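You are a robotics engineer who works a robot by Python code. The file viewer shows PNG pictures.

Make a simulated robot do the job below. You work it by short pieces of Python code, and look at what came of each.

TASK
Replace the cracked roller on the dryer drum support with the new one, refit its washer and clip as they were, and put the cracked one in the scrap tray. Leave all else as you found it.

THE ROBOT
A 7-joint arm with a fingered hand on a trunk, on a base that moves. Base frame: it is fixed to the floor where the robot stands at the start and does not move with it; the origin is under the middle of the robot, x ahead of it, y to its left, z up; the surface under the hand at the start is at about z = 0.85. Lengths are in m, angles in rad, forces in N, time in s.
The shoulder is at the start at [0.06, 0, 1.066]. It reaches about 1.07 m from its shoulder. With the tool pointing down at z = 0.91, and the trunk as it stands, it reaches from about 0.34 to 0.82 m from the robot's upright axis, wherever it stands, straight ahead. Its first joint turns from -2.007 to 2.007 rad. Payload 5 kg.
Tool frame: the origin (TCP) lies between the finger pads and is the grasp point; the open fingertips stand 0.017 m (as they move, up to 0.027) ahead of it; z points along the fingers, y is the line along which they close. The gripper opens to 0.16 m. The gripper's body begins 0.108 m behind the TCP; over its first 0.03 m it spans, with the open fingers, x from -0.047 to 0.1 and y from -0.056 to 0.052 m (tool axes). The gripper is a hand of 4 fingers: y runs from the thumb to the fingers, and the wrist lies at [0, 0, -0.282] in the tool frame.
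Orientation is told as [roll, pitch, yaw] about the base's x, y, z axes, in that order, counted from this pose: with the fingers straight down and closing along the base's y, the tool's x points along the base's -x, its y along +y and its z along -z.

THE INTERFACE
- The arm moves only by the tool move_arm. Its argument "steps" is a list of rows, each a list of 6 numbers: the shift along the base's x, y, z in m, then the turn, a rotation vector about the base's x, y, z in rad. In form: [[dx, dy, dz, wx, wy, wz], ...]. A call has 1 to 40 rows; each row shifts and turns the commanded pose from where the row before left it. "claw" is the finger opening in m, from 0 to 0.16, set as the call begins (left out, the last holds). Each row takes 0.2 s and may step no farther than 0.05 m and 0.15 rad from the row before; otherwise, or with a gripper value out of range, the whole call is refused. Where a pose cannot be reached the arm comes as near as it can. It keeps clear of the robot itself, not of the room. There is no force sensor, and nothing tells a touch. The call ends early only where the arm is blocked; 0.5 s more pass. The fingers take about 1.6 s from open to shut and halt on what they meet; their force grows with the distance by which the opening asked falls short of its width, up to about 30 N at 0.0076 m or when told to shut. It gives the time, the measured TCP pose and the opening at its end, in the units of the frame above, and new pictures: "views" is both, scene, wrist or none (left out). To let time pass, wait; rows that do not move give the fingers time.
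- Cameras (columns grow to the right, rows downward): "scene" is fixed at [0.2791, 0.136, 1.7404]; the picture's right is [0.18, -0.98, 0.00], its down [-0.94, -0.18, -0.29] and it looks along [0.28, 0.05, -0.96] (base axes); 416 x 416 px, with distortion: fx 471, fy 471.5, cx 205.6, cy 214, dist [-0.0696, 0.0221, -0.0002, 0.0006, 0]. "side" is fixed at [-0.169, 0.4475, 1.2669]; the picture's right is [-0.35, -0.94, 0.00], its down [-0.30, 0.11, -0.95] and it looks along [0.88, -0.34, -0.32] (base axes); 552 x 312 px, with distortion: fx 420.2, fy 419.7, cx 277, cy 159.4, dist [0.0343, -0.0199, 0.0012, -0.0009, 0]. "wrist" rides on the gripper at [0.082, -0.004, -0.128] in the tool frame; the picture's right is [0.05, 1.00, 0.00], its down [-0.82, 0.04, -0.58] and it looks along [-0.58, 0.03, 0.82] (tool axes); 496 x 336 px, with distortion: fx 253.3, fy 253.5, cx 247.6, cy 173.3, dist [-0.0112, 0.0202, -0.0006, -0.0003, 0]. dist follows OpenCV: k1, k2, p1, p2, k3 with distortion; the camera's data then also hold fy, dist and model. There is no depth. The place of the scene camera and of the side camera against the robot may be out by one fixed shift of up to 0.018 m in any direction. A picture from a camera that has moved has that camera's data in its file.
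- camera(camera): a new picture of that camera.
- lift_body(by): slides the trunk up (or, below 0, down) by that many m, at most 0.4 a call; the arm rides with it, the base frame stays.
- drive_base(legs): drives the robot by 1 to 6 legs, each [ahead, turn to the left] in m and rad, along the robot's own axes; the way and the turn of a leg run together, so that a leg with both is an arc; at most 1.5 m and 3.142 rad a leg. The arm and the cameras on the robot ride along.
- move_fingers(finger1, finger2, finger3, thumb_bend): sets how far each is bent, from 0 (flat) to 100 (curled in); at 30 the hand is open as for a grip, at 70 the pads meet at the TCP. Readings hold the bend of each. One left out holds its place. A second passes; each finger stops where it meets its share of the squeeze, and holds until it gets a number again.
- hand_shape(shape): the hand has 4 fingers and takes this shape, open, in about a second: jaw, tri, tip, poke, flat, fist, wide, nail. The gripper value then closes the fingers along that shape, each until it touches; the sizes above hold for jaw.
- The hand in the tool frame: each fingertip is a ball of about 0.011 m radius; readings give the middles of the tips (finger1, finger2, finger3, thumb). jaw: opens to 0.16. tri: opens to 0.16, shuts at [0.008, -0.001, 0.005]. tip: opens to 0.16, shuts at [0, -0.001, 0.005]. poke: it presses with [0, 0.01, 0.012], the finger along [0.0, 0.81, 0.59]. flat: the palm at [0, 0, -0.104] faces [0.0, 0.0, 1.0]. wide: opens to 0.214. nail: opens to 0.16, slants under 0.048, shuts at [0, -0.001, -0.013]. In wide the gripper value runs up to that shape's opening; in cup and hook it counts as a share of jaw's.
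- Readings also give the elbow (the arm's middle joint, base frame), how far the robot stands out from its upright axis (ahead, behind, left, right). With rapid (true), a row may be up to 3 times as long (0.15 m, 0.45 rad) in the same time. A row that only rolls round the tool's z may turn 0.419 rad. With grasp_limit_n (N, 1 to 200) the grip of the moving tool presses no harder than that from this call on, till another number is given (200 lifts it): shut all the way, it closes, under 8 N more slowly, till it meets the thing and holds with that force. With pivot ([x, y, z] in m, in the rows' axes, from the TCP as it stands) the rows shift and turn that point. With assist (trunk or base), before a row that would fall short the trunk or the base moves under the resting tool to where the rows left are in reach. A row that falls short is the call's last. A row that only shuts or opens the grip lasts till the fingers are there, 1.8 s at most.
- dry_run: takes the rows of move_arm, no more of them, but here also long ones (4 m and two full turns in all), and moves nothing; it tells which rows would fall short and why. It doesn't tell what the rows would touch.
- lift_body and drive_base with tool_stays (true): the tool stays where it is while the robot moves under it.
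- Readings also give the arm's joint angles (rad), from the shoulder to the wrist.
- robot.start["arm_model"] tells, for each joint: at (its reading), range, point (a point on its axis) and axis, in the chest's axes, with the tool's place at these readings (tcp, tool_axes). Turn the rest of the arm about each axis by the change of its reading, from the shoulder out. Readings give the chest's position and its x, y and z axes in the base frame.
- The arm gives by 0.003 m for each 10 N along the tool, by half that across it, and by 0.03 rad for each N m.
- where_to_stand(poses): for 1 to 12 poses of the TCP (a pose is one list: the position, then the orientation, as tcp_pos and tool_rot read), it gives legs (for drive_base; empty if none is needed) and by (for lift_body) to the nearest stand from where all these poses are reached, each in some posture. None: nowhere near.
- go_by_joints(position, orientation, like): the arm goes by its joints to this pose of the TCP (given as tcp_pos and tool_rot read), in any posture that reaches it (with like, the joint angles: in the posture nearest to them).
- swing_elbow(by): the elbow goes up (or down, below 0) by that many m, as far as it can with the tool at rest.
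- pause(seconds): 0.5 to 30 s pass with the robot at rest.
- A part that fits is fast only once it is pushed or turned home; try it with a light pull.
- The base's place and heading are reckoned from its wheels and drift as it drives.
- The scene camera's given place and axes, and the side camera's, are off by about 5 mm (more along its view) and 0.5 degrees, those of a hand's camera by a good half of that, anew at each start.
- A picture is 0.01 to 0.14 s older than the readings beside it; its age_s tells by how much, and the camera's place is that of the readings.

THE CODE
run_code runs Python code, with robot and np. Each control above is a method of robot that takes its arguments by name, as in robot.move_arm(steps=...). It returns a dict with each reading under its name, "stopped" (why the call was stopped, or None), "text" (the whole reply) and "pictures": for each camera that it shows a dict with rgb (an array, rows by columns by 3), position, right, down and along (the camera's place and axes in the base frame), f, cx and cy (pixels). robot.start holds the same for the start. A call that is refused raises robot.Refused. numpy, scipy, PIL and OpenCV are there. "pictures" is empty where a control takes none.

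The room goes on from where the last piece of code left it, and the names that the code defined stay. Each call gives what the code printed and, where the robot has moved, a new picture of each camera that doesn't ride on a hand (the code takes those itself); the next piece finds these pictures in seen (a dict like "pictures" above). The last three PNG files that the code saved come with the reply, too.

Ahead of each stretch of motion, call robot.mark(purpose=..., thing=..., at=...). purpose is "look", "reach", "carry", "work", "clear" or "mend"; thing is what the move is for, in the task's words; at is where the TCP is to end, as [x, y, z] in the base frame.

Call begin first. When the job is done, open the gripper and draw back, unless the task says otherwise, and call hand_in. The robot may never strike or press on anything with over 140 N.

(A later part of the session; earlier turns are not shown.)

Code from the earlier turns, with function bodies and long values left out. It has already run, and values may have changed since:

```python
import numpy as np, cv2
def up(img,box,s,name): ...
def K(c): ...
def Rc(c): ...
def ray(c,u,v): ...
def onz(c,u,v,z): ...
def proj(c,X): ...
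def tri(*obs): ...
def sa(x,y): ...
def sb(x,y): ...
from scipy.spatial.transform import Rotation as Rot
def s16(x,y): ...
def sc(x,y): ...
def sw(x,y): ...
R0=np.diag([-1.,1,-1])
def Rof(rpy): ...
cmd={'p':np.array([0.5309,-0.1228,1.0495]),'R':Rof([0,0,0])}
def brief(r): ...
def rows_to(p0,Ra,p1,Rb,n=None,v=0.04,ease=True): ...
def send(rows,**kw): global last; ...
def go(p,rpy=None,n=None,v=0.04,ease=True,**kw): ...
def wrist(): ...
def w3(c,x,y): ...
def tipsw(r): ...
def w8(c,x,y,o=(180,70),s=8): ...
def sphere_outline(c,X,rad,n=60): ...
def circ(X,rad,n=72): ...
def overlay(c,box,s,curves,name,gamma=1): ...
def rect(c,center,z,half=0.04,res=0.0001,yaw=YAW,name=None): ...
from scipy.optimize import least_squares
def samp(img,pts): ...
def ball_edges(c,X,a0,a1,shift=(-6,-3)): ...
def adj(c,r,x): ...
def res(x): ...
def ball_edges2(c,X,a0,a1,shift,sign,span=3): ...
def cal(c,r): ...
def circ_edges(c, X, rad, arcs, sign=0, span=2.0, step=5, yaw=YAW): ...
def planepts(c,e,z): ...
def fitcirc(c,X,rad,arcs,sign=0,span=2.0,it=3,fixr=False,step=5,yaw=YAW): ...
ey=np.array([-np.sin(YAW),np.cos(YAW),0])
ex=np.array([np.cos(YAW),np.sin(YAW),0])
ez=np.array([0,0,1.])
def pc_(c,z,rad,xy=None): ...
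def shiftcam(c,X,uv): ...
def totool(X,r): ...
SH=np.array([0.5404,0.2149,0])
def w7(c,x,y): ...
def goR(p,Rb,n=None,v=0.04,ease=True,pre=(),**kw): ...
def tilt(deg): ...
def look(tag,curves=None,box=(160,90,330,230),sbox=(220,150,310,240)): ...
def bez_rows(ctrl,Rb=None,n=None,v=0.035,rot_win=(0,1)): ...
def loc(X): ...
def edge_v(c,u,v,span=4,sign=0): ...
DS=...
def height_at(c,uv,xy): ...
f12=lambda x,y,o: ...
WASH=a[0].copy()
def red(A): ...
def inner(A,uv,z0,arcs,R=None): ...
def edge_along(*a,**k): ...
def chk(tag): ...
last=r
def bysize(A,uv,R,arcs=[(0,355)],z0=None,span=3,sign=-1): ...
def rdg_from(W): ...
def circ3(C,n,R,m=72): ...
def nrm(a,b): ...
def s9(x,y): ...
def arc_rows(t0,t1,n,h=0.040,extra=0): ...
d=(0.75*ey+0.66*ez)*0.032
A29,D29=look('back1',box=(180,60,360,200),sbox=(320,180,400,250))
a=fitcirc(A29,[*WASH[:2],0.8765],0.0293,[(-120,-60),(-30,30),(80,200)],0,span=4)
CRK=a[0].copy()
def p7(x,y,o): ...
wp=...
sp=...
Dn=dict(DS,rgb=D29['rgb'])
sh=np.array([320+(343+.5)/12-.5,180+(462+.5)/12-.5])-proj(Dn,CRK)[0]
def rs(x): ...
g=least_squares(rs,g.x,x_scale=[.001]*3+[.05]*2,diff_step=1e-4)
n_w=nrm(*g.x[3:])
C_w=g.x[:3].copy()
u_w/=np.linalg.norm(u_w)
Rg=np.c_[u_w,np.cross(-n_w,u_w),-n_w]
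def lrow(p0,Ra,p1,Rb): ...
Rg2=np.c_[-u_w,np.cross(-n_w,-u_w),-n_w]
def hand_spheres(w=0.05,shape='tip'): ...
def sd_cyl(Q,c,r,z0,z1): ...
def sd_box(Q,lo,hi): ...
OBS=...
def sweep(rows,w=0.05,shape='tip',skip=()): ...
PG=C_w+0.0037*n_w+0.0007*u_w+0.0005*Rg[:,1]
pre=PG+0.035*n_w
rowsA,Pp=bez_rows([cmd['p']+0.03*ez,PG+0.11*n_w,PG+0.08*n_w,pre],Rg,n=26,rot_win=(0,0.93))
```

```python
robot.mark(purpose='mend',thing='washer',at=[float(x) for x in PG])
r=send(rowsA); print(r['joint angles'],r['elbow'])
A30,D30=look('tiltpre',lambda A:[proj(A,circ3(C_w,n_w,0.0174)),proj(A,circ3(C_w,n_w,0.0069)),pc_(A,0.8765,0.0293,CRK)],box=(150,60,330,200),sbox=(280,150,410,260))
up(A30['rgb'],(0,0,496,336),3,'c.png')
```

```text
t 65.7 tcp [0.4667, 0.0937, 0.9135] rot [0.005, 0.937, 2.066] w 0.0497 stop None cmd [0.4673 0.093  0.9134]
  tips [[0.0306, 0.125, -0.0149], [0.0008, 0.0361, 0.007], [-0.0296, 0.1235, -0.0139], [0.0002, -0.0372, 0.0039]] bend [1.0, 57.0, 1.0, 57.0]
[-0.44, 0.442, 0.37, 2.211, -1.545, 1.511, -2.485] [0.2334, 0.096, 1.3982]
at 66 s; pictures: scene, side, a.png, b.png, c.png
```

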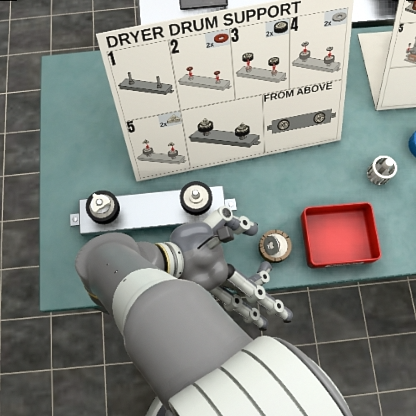

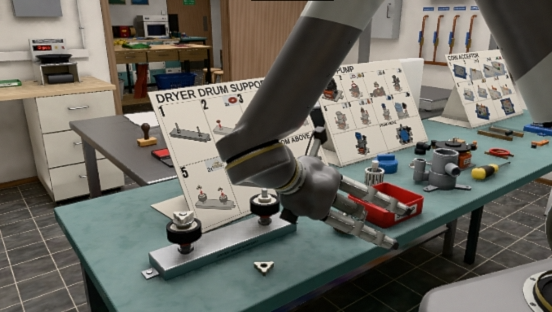

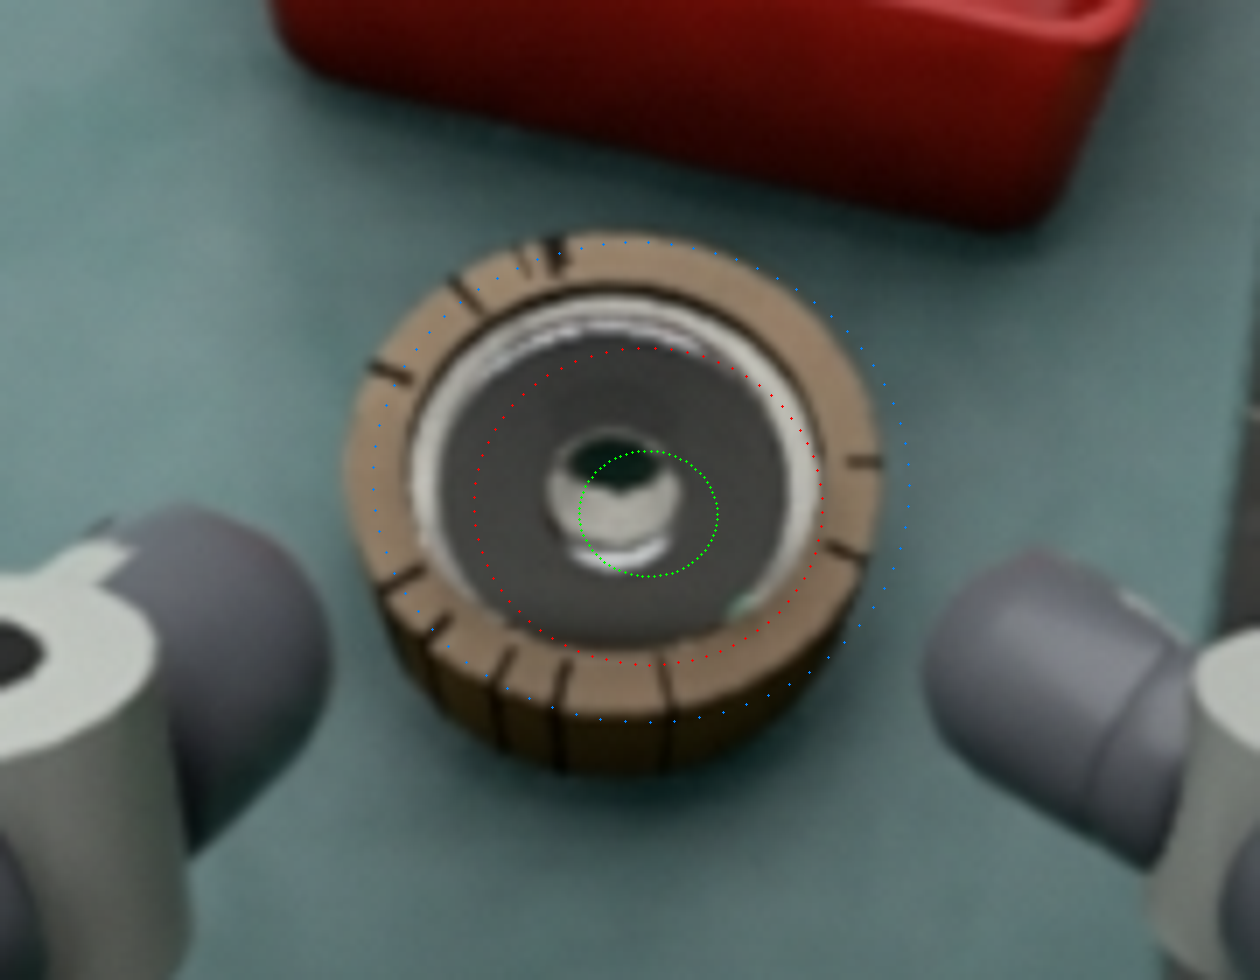

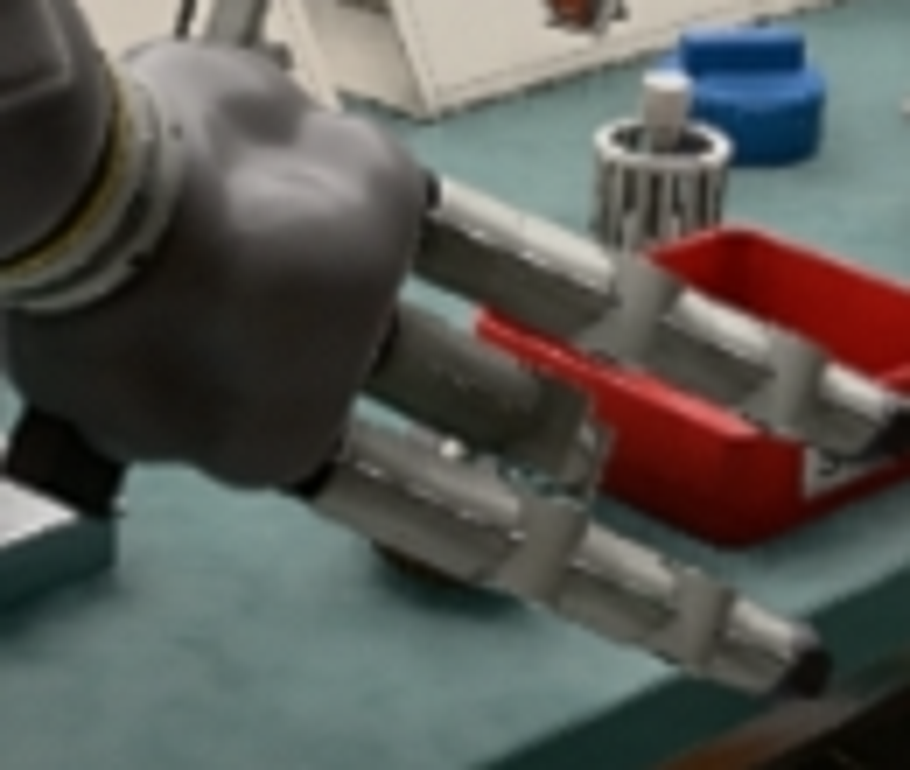

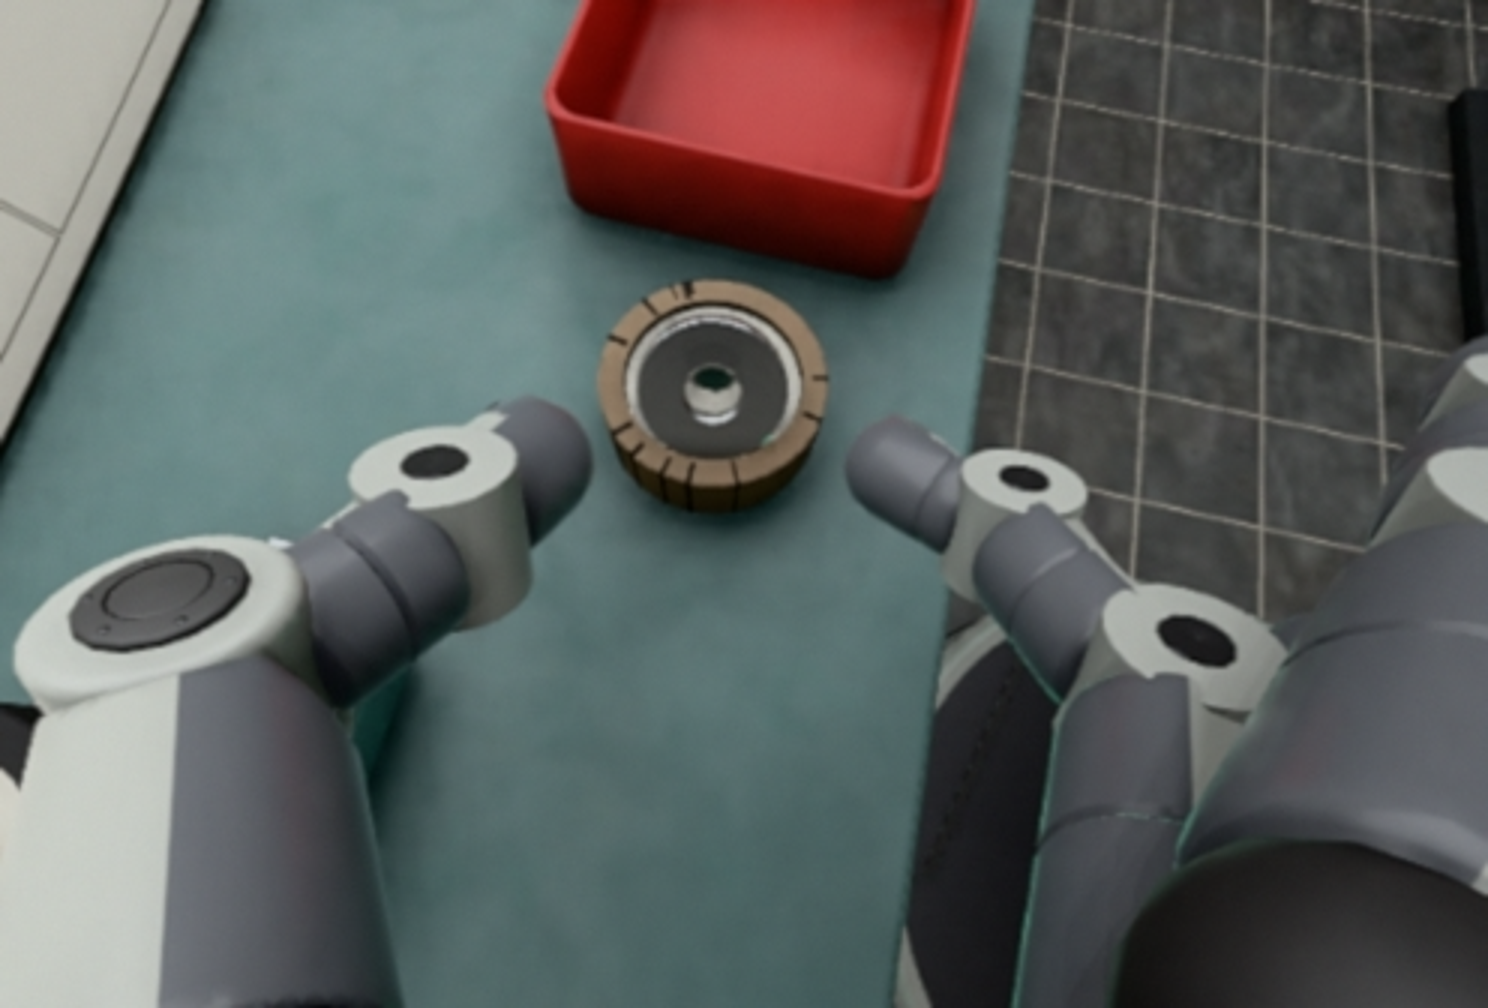

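```python
def fit3(c,C,n,R,arcs,sign=0,span=3,free_n=False,it=3):
    C=np.array(C,float); n=np.array(n,float); o=np.array(c['position'])
    for k in range(it):
        a_=Rc(c)[0]-n*(Rc(c)[0]@n); a_/=np.linalg.norm(a_); b_=np.cross(n,a_); b_*=np.sign(b_@Rc(c)[1]); E_=[]
        for a0,a1 in arcs:
            for t in np.radians(np.arange(a0,a1+.1,5)):
                d=np.cos(t)*a_+np.sin(t)*b_; tt=-np.sin(t)*a_+np.cos(t)*b_
                p,p2,p3=proj(c,[C+R*d,C+R*d+1e-4*tt,C+(R+1e-3)*d]); q=(p2-p)/np.linalg.norm(p2-p); m=np.array([q[1],-q[0]]); m*=np.sign(m@(p3-p))
                e=edge_along(c['rgb'],p,m,span,sign)
                if e is not None: E_.append(e)
        E_=np.array(E_); pp=cv2.undistortPoints(E_.reshape(-1,1,2),K(c),np.array(c['dist'],float))[:,0]; D_=np.c_[pp,np.ones(len(pp))]@Rc(c)
        def rs(x):
            nn=n+x[3]*a_+x[4]*b_ if free_n else n; nn=nn/np.linalg.norm(nn); Q=o+D_*(((x[:3]-o)@nn)/(D_@nn))[:,None]
            return np.r_[(np.linalg.norm(Q-x[:3],axis=1)-R)*1000,x[3:]*0.01]
        g_=least_squares(rs,np.r_[C,0,0],loss='soft_l1',f_scale=0.15,x_scale=[.001]*3+[.05]*2); C=g_.x[:3]
        if free_n: n=n+g_.x[3]*a_+g_.x[4]*b_; n/=np.linalg.norm(n)
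    return C,n,E_,np.median(abs(g_.fun))
Rt=Rof(last['tool_rot'])
t1=fit3(A30,CRK-0.0027*Rt[:,1]+0.001*Rt[:,0],ez,0.0293,[(-200,20),(50,130)],0)
print('tyre',loc(t1[0]),t1[3],'shift in tool',Rt.T@(t1[0]-CRK))
t2=fit3(A30,C_w-0.0033*Rt[:,1]+0.0015*Rt[:,0],n_w,0.0174,[(-220,35)],1,span=2.5)
print('washer',loc(t2[0]),t2[3],'shift in tool',Rt.T@(t2[0]-C_w),'tool',totool(t2[0],last))
overlay(A30,(190,85,290,180),11,[t1[2],t2[2],proj(A30,circ3(t2[0],n_w,0.0069)),proj(A30,circ3(t2[0]-0.0045*n_w,n_w,0.0174))],'a.png')
```

```text
tyre [[-0.0905 -0.1387  0.8767]] 0.11508716040865494 shift in tool [ 0.0007 -0.0031  0.0005]
washer [[-0.0935 -0.1262  0.8922]] 0.16666679202096205 shift in tool [ 0.0019 -0.0035 -0.0013] tool [ 0.0015 -0.0043  0.0381]
at 66 s; pictures: a.png
```

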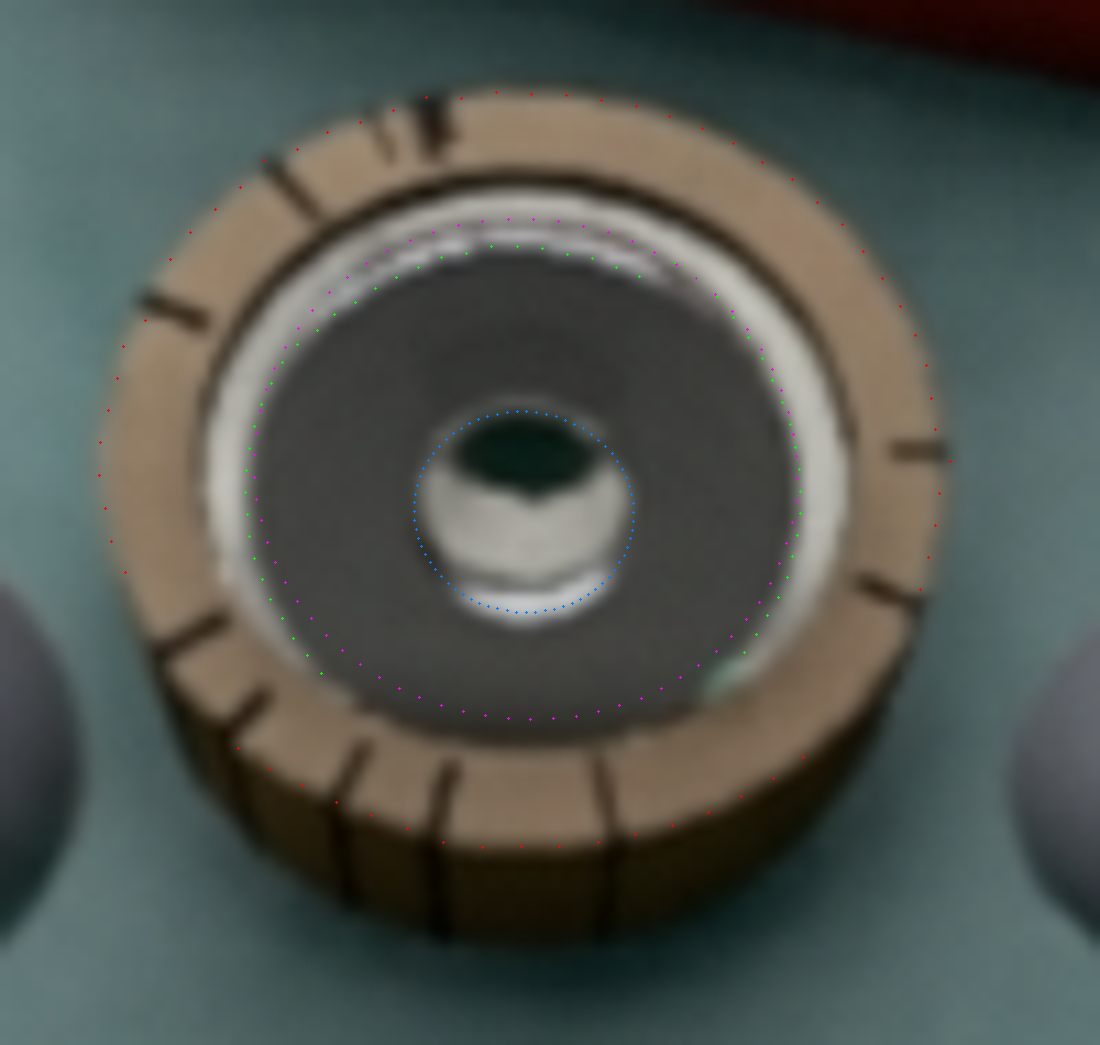

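```python
dl=Rg@np.array([0.0013,-0.0034,0]); dz=Rg@np.array([0,0,0.035])
rows,Pp=bez_rows([cmd['p']+dl+0.25*dz,cmd['p']+dl+0.5*dz,cmd['p']+dl+dz],None,n=8)
robot.mark(purpose='reach',thing='washer',at=[float(x) for x in cmd['p']+dl+dz])
r=send(rows)
C_w2=(t2[0]+C_w+(t1[0]-CRK))/2
A31,D31=look('tiltat',lambda A:[proj(A,circ3(C_w2,n_w,0.0174))]+[sphere_outline(A,tipsw(last)[i],0.0105) for i in(1,3)],box=(150,80,330,220),sbox=(280,150,410,260))
t3=fit3(A31,C_w2,n_w,0.0174,[(-220,35)],1,span=3); print('washer tool',totool(t3[0],last),t3[3])
t4=fit3(A31,t1[0],ez,0.0293,[(-150,-30),(50,130)],0); print('tyre',loc(t4[0]),t4[3],'washer by tyre',totool(C_w2+t4[0]-t1[0],last))
up(robot.camera(camera='scene')['pictures']['scene']['rgb'],(220,200,330,310),9,'c.png')
```

```text
t 67.8 tcp [0.4858, 0.0678, 0.8932] rot [0.005, 0.937, 2.066] w 0.0497 stop None cmd [0.4839 0.0692 0.8937]
  tips [[0.0306, 0.125, -0.0149], [0.0008, 0.0361, 0.007], [-0.0296, 0.1235, -0.0139], [0.0002, -0.0372, 0.0039]] bend [1.0, 57.0, 1.0, 57.0]
washer tool [-0.0017  0.0017  0.0003] 0.190135833528492
tyre [[-0.0922 -0.1378  0.8763]] 0.07921272340786698 washer by tyre [-0.0027  0.002   0.0006]
at 68 s; pictures: scene, side, a.png, b.png, c.png
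```

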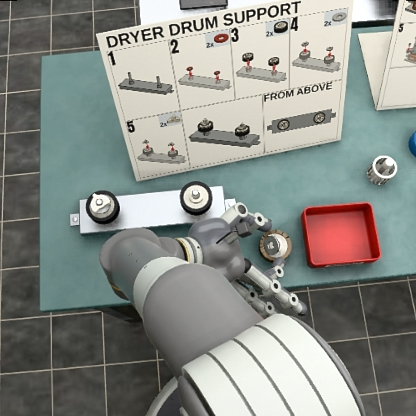

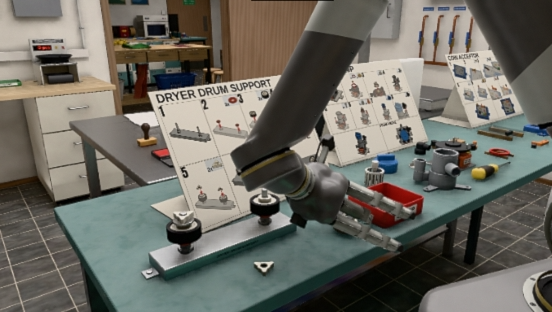

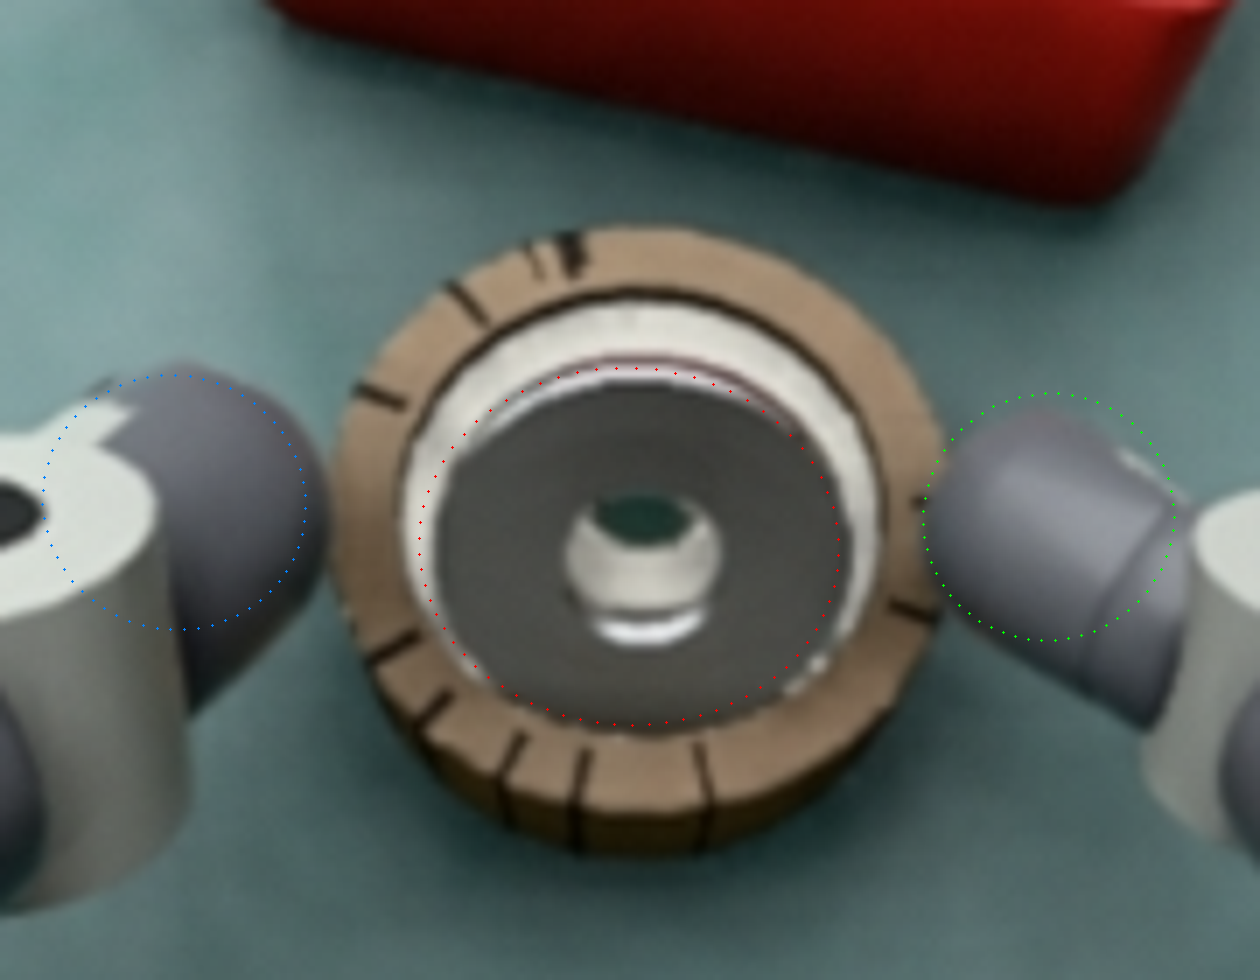

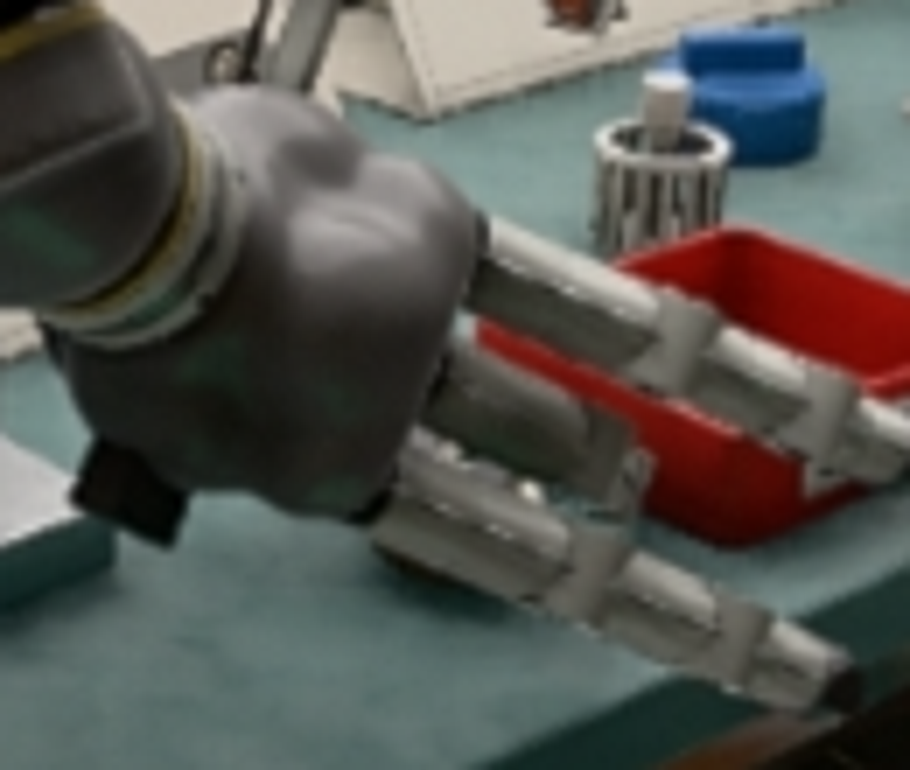

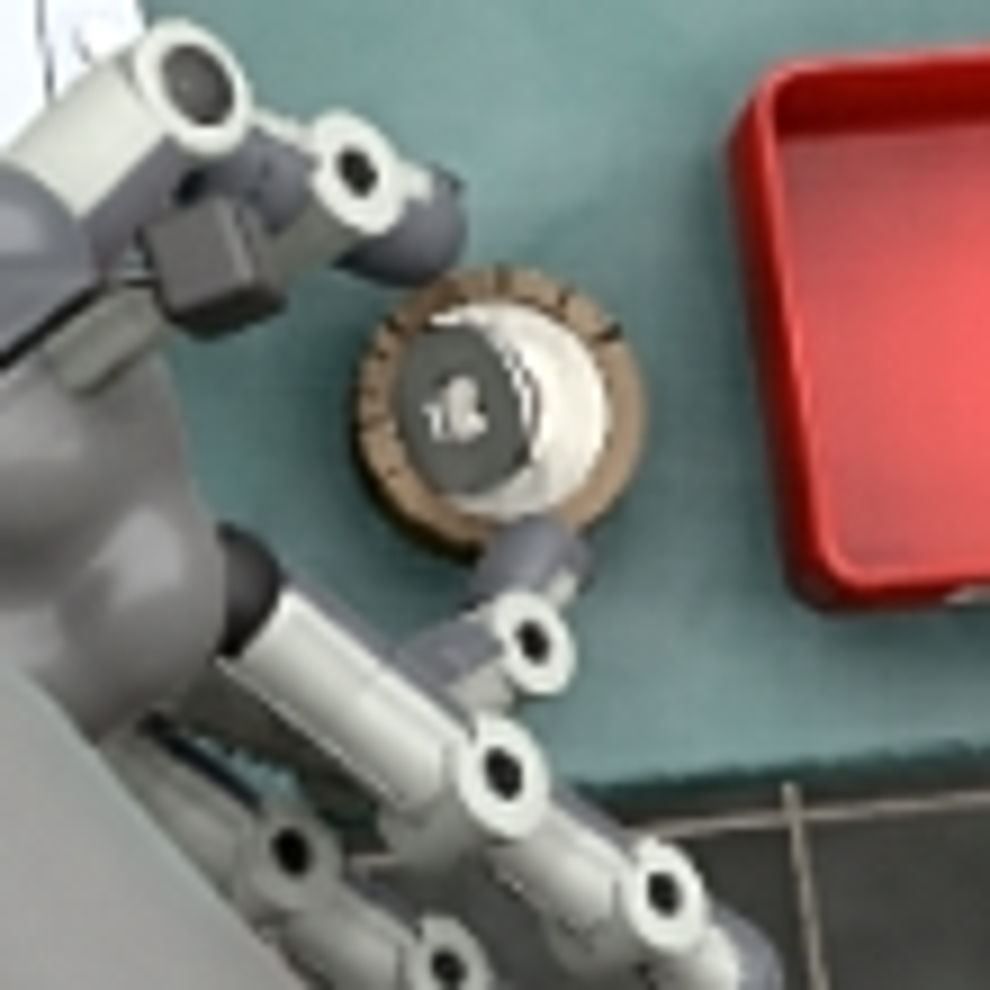

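```python
r=go(cmd['p']+Rg@np.array([-0.001,0.0008,-0.0018]),n=2,ease=False)
A32,D32=look('tiltat2',lambda A:[sphere_outline(A,tipsw(last)[i],0.0105) for i in(1,3)],box=(150,80,330,220),sbox=(280,150,410,260))
t3=fit3(A32,t3[0],n_w,0.0174,[(-220,35)],1,span=3); print('washer tool',totool(t3[0],last),t3[3],proj(A32,t3[0]))
t4=fit3(A32,t4[0],ez,0.0293,[(-150,-30),(50,130)],0); print('tyre',loc(t4[0]),t4[3],'washer by tyre',totool(C_w2+t4[0]-t1[0],last))
print(loc(tipsw(last)))
```

```text
t 68.5 tcp [0.4831, 0.0709, 0.893] rot [0.005, 0.936, 2.065] w 0.0497 stop None cmd [0.4823 0.0706 0.8939]
  tips [[0.0306, 0.125, -0.0149], [0.0008, 0.0361, 0.007], [-0.0296, 0.1235, -0.0139], [0.0002, -0.0372, 0.0039]] bend [1.0, 57.0, 1.0, 57.0]
washer tool [ 0.0014 -0.0013  0.0022] 0.15057937730799525 [[241.296  156.7281]]
tyre [[-0.0902 -0.137   0.8771]] 0.0703352450003962 washer by tyre [ 0.0002 -0.001   0.0029]
[[-0.2156 -0.1548  0.9268]
 [-0.1288 -0.1362  0.8896]
 [-0.2216 -0.1204  0.8778]
 [-0.0577 -0.118   0.8907]]
at 69 s; pictures: scene, side, a.png, b.png
```

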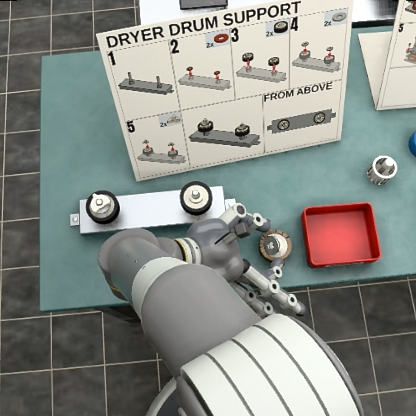

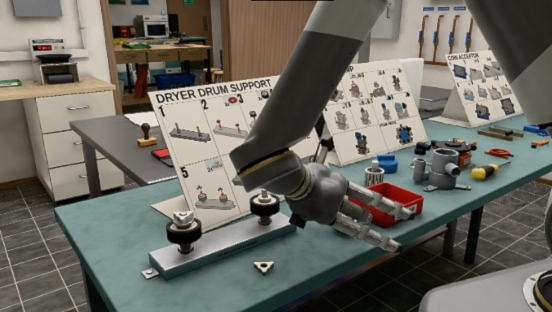

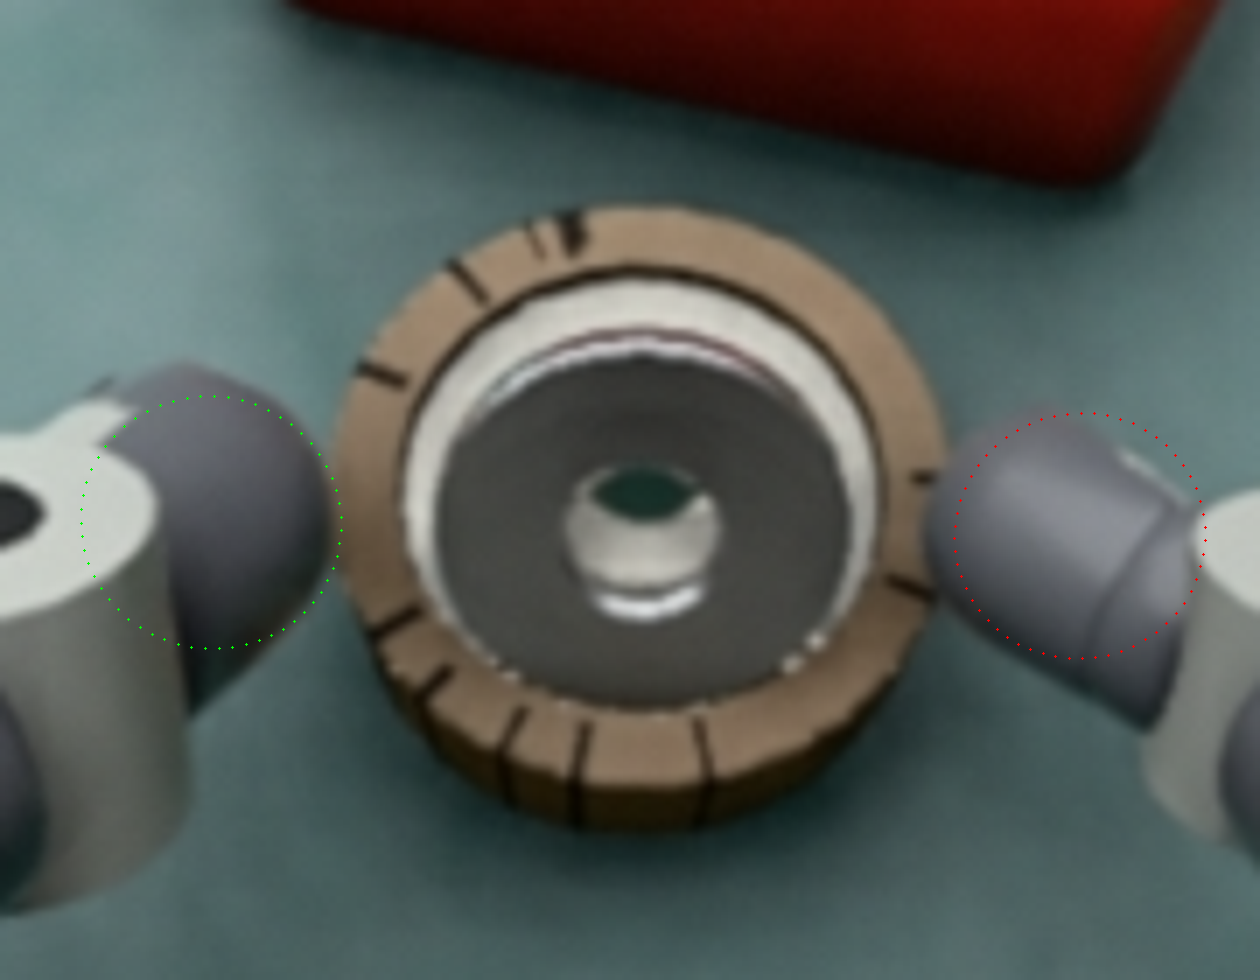

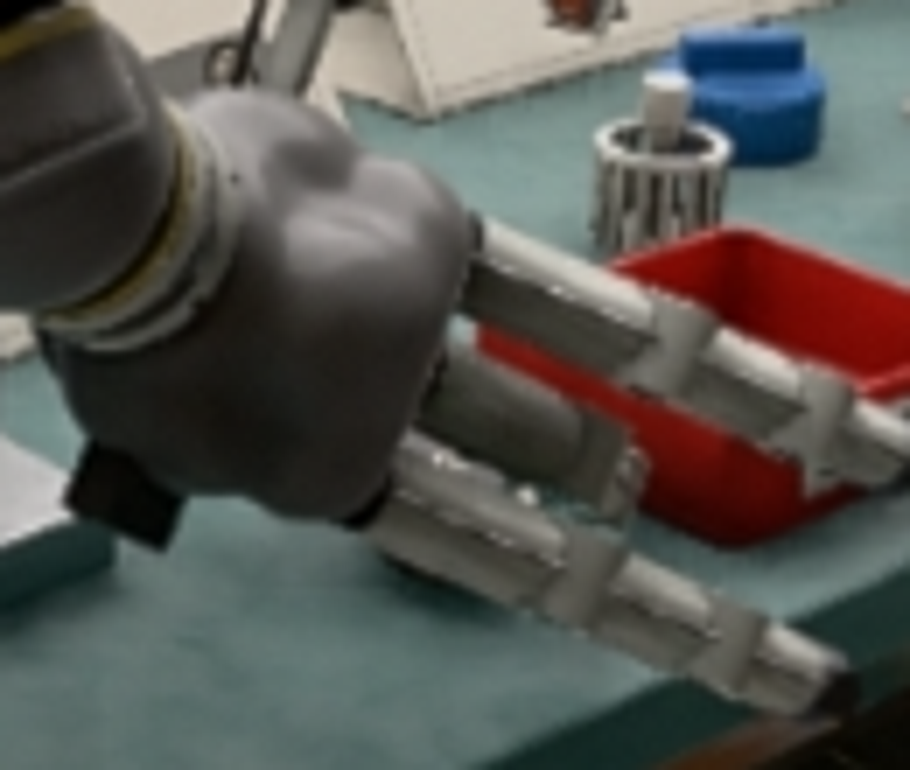

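```python
r=send([[0]*6]*2,claw=0.0,grasp_limit_n=6)
A33,D33=look('washgrip',box=(150,80,330,220),sbox=(280,150,410,260))
up(robot.camera(camera='scene')['pictures']['scene']['rgb'],(220,200,330,310),9,'c.png')
```

```text
t 70.8 tcp [0.4833, 0.0709, 0.893] rot [0.003, 0.936, 2.065] w 0.0321 stop None cmd [0.4823 0.0706 0.8939]
  tips [[0.0305, 0.1064, -0.0015], [0.0001, 0.0283, 0.0067], [-0.0307, 0.1071, -0.001], [-0.0002, -0.0245, 0.0044]] bend [17.0, 61.0, 15.0, 64.0]
at 71 s; pictures: scene, side, a.png, b.png, c.png
```

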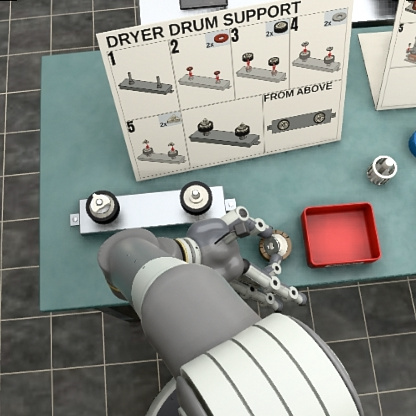

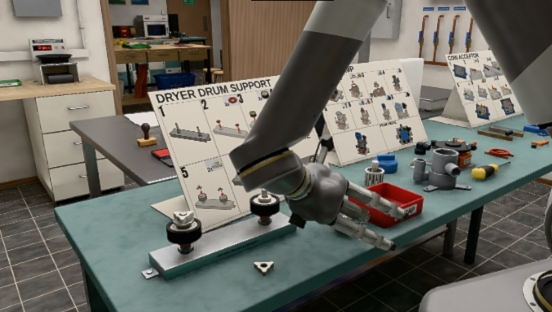

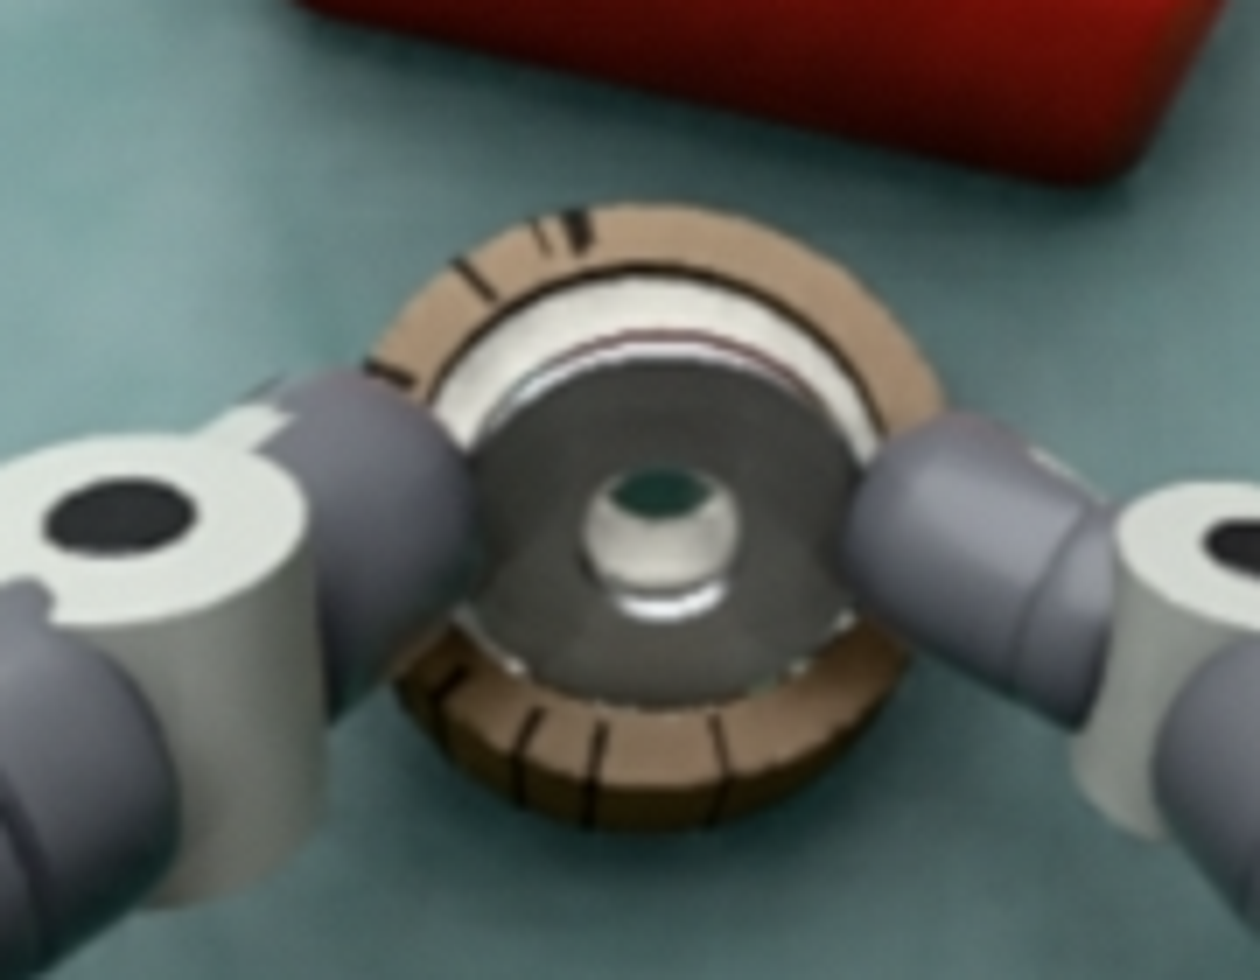

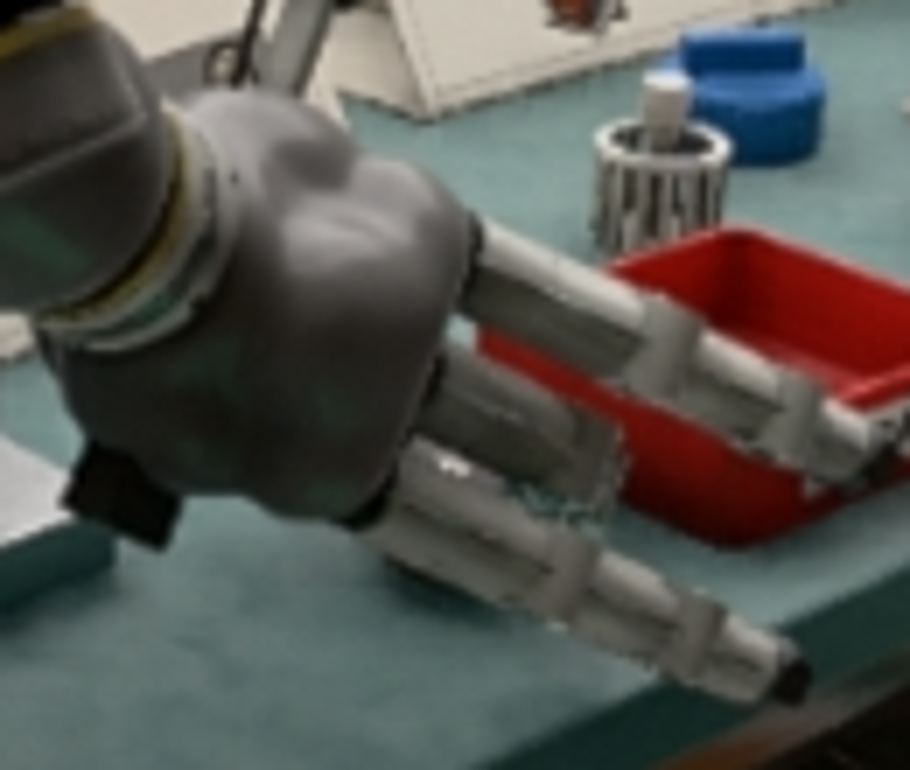

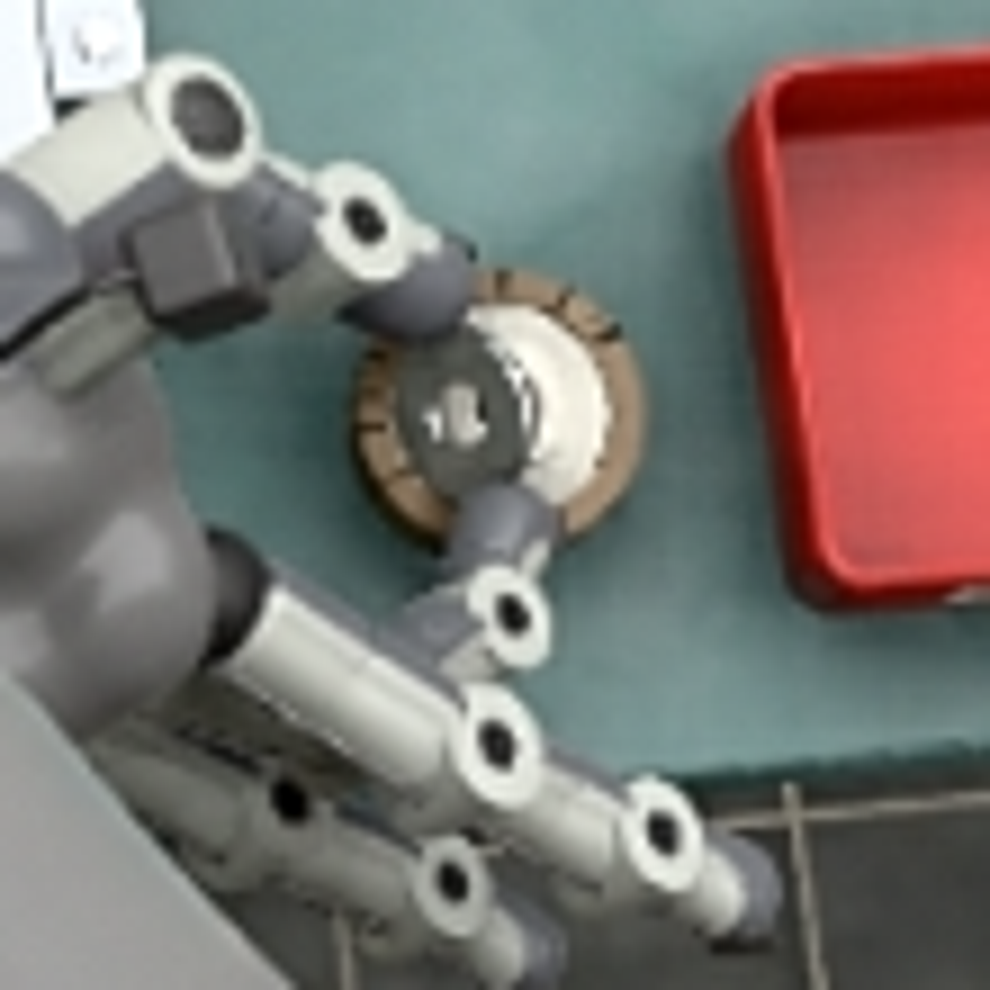

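```python
robot.mark(purpose='carry',thing='washer',at=[float(x) for x in SH+0.937*ez])
r=send([[0,0,d,0,0,0] for d in (0.0015,0.002,0.003,0.004,0.005,0.005,0.004)])
A34,D34=look('washup',box=(150,70,330,220),sbox=(280,150,410,260))
up(robot.camera(camera='scene')['pictures']['scene']['rgb'],(220,200,330,310),9,'c.png')
```

```text
t 72.6 tcp [0.4832, 0.0714, 0.9184] rot [0.003, 0.935, 2.065] w 0.0301 stop None cmd [0.4823 0.0706 0.9184]
  tips [[0.0296, 0.0981, 0.0031], [0.0001, 0.0283, 0.0067], [-0.0302, 0.1054, 0.0003], [-0.0002, -0.024, 0.004]] bend [24.0, 61.0, 16.0, 64.0]
at 73 s; pictures: scene, side, a.png, b.png, c.png
```

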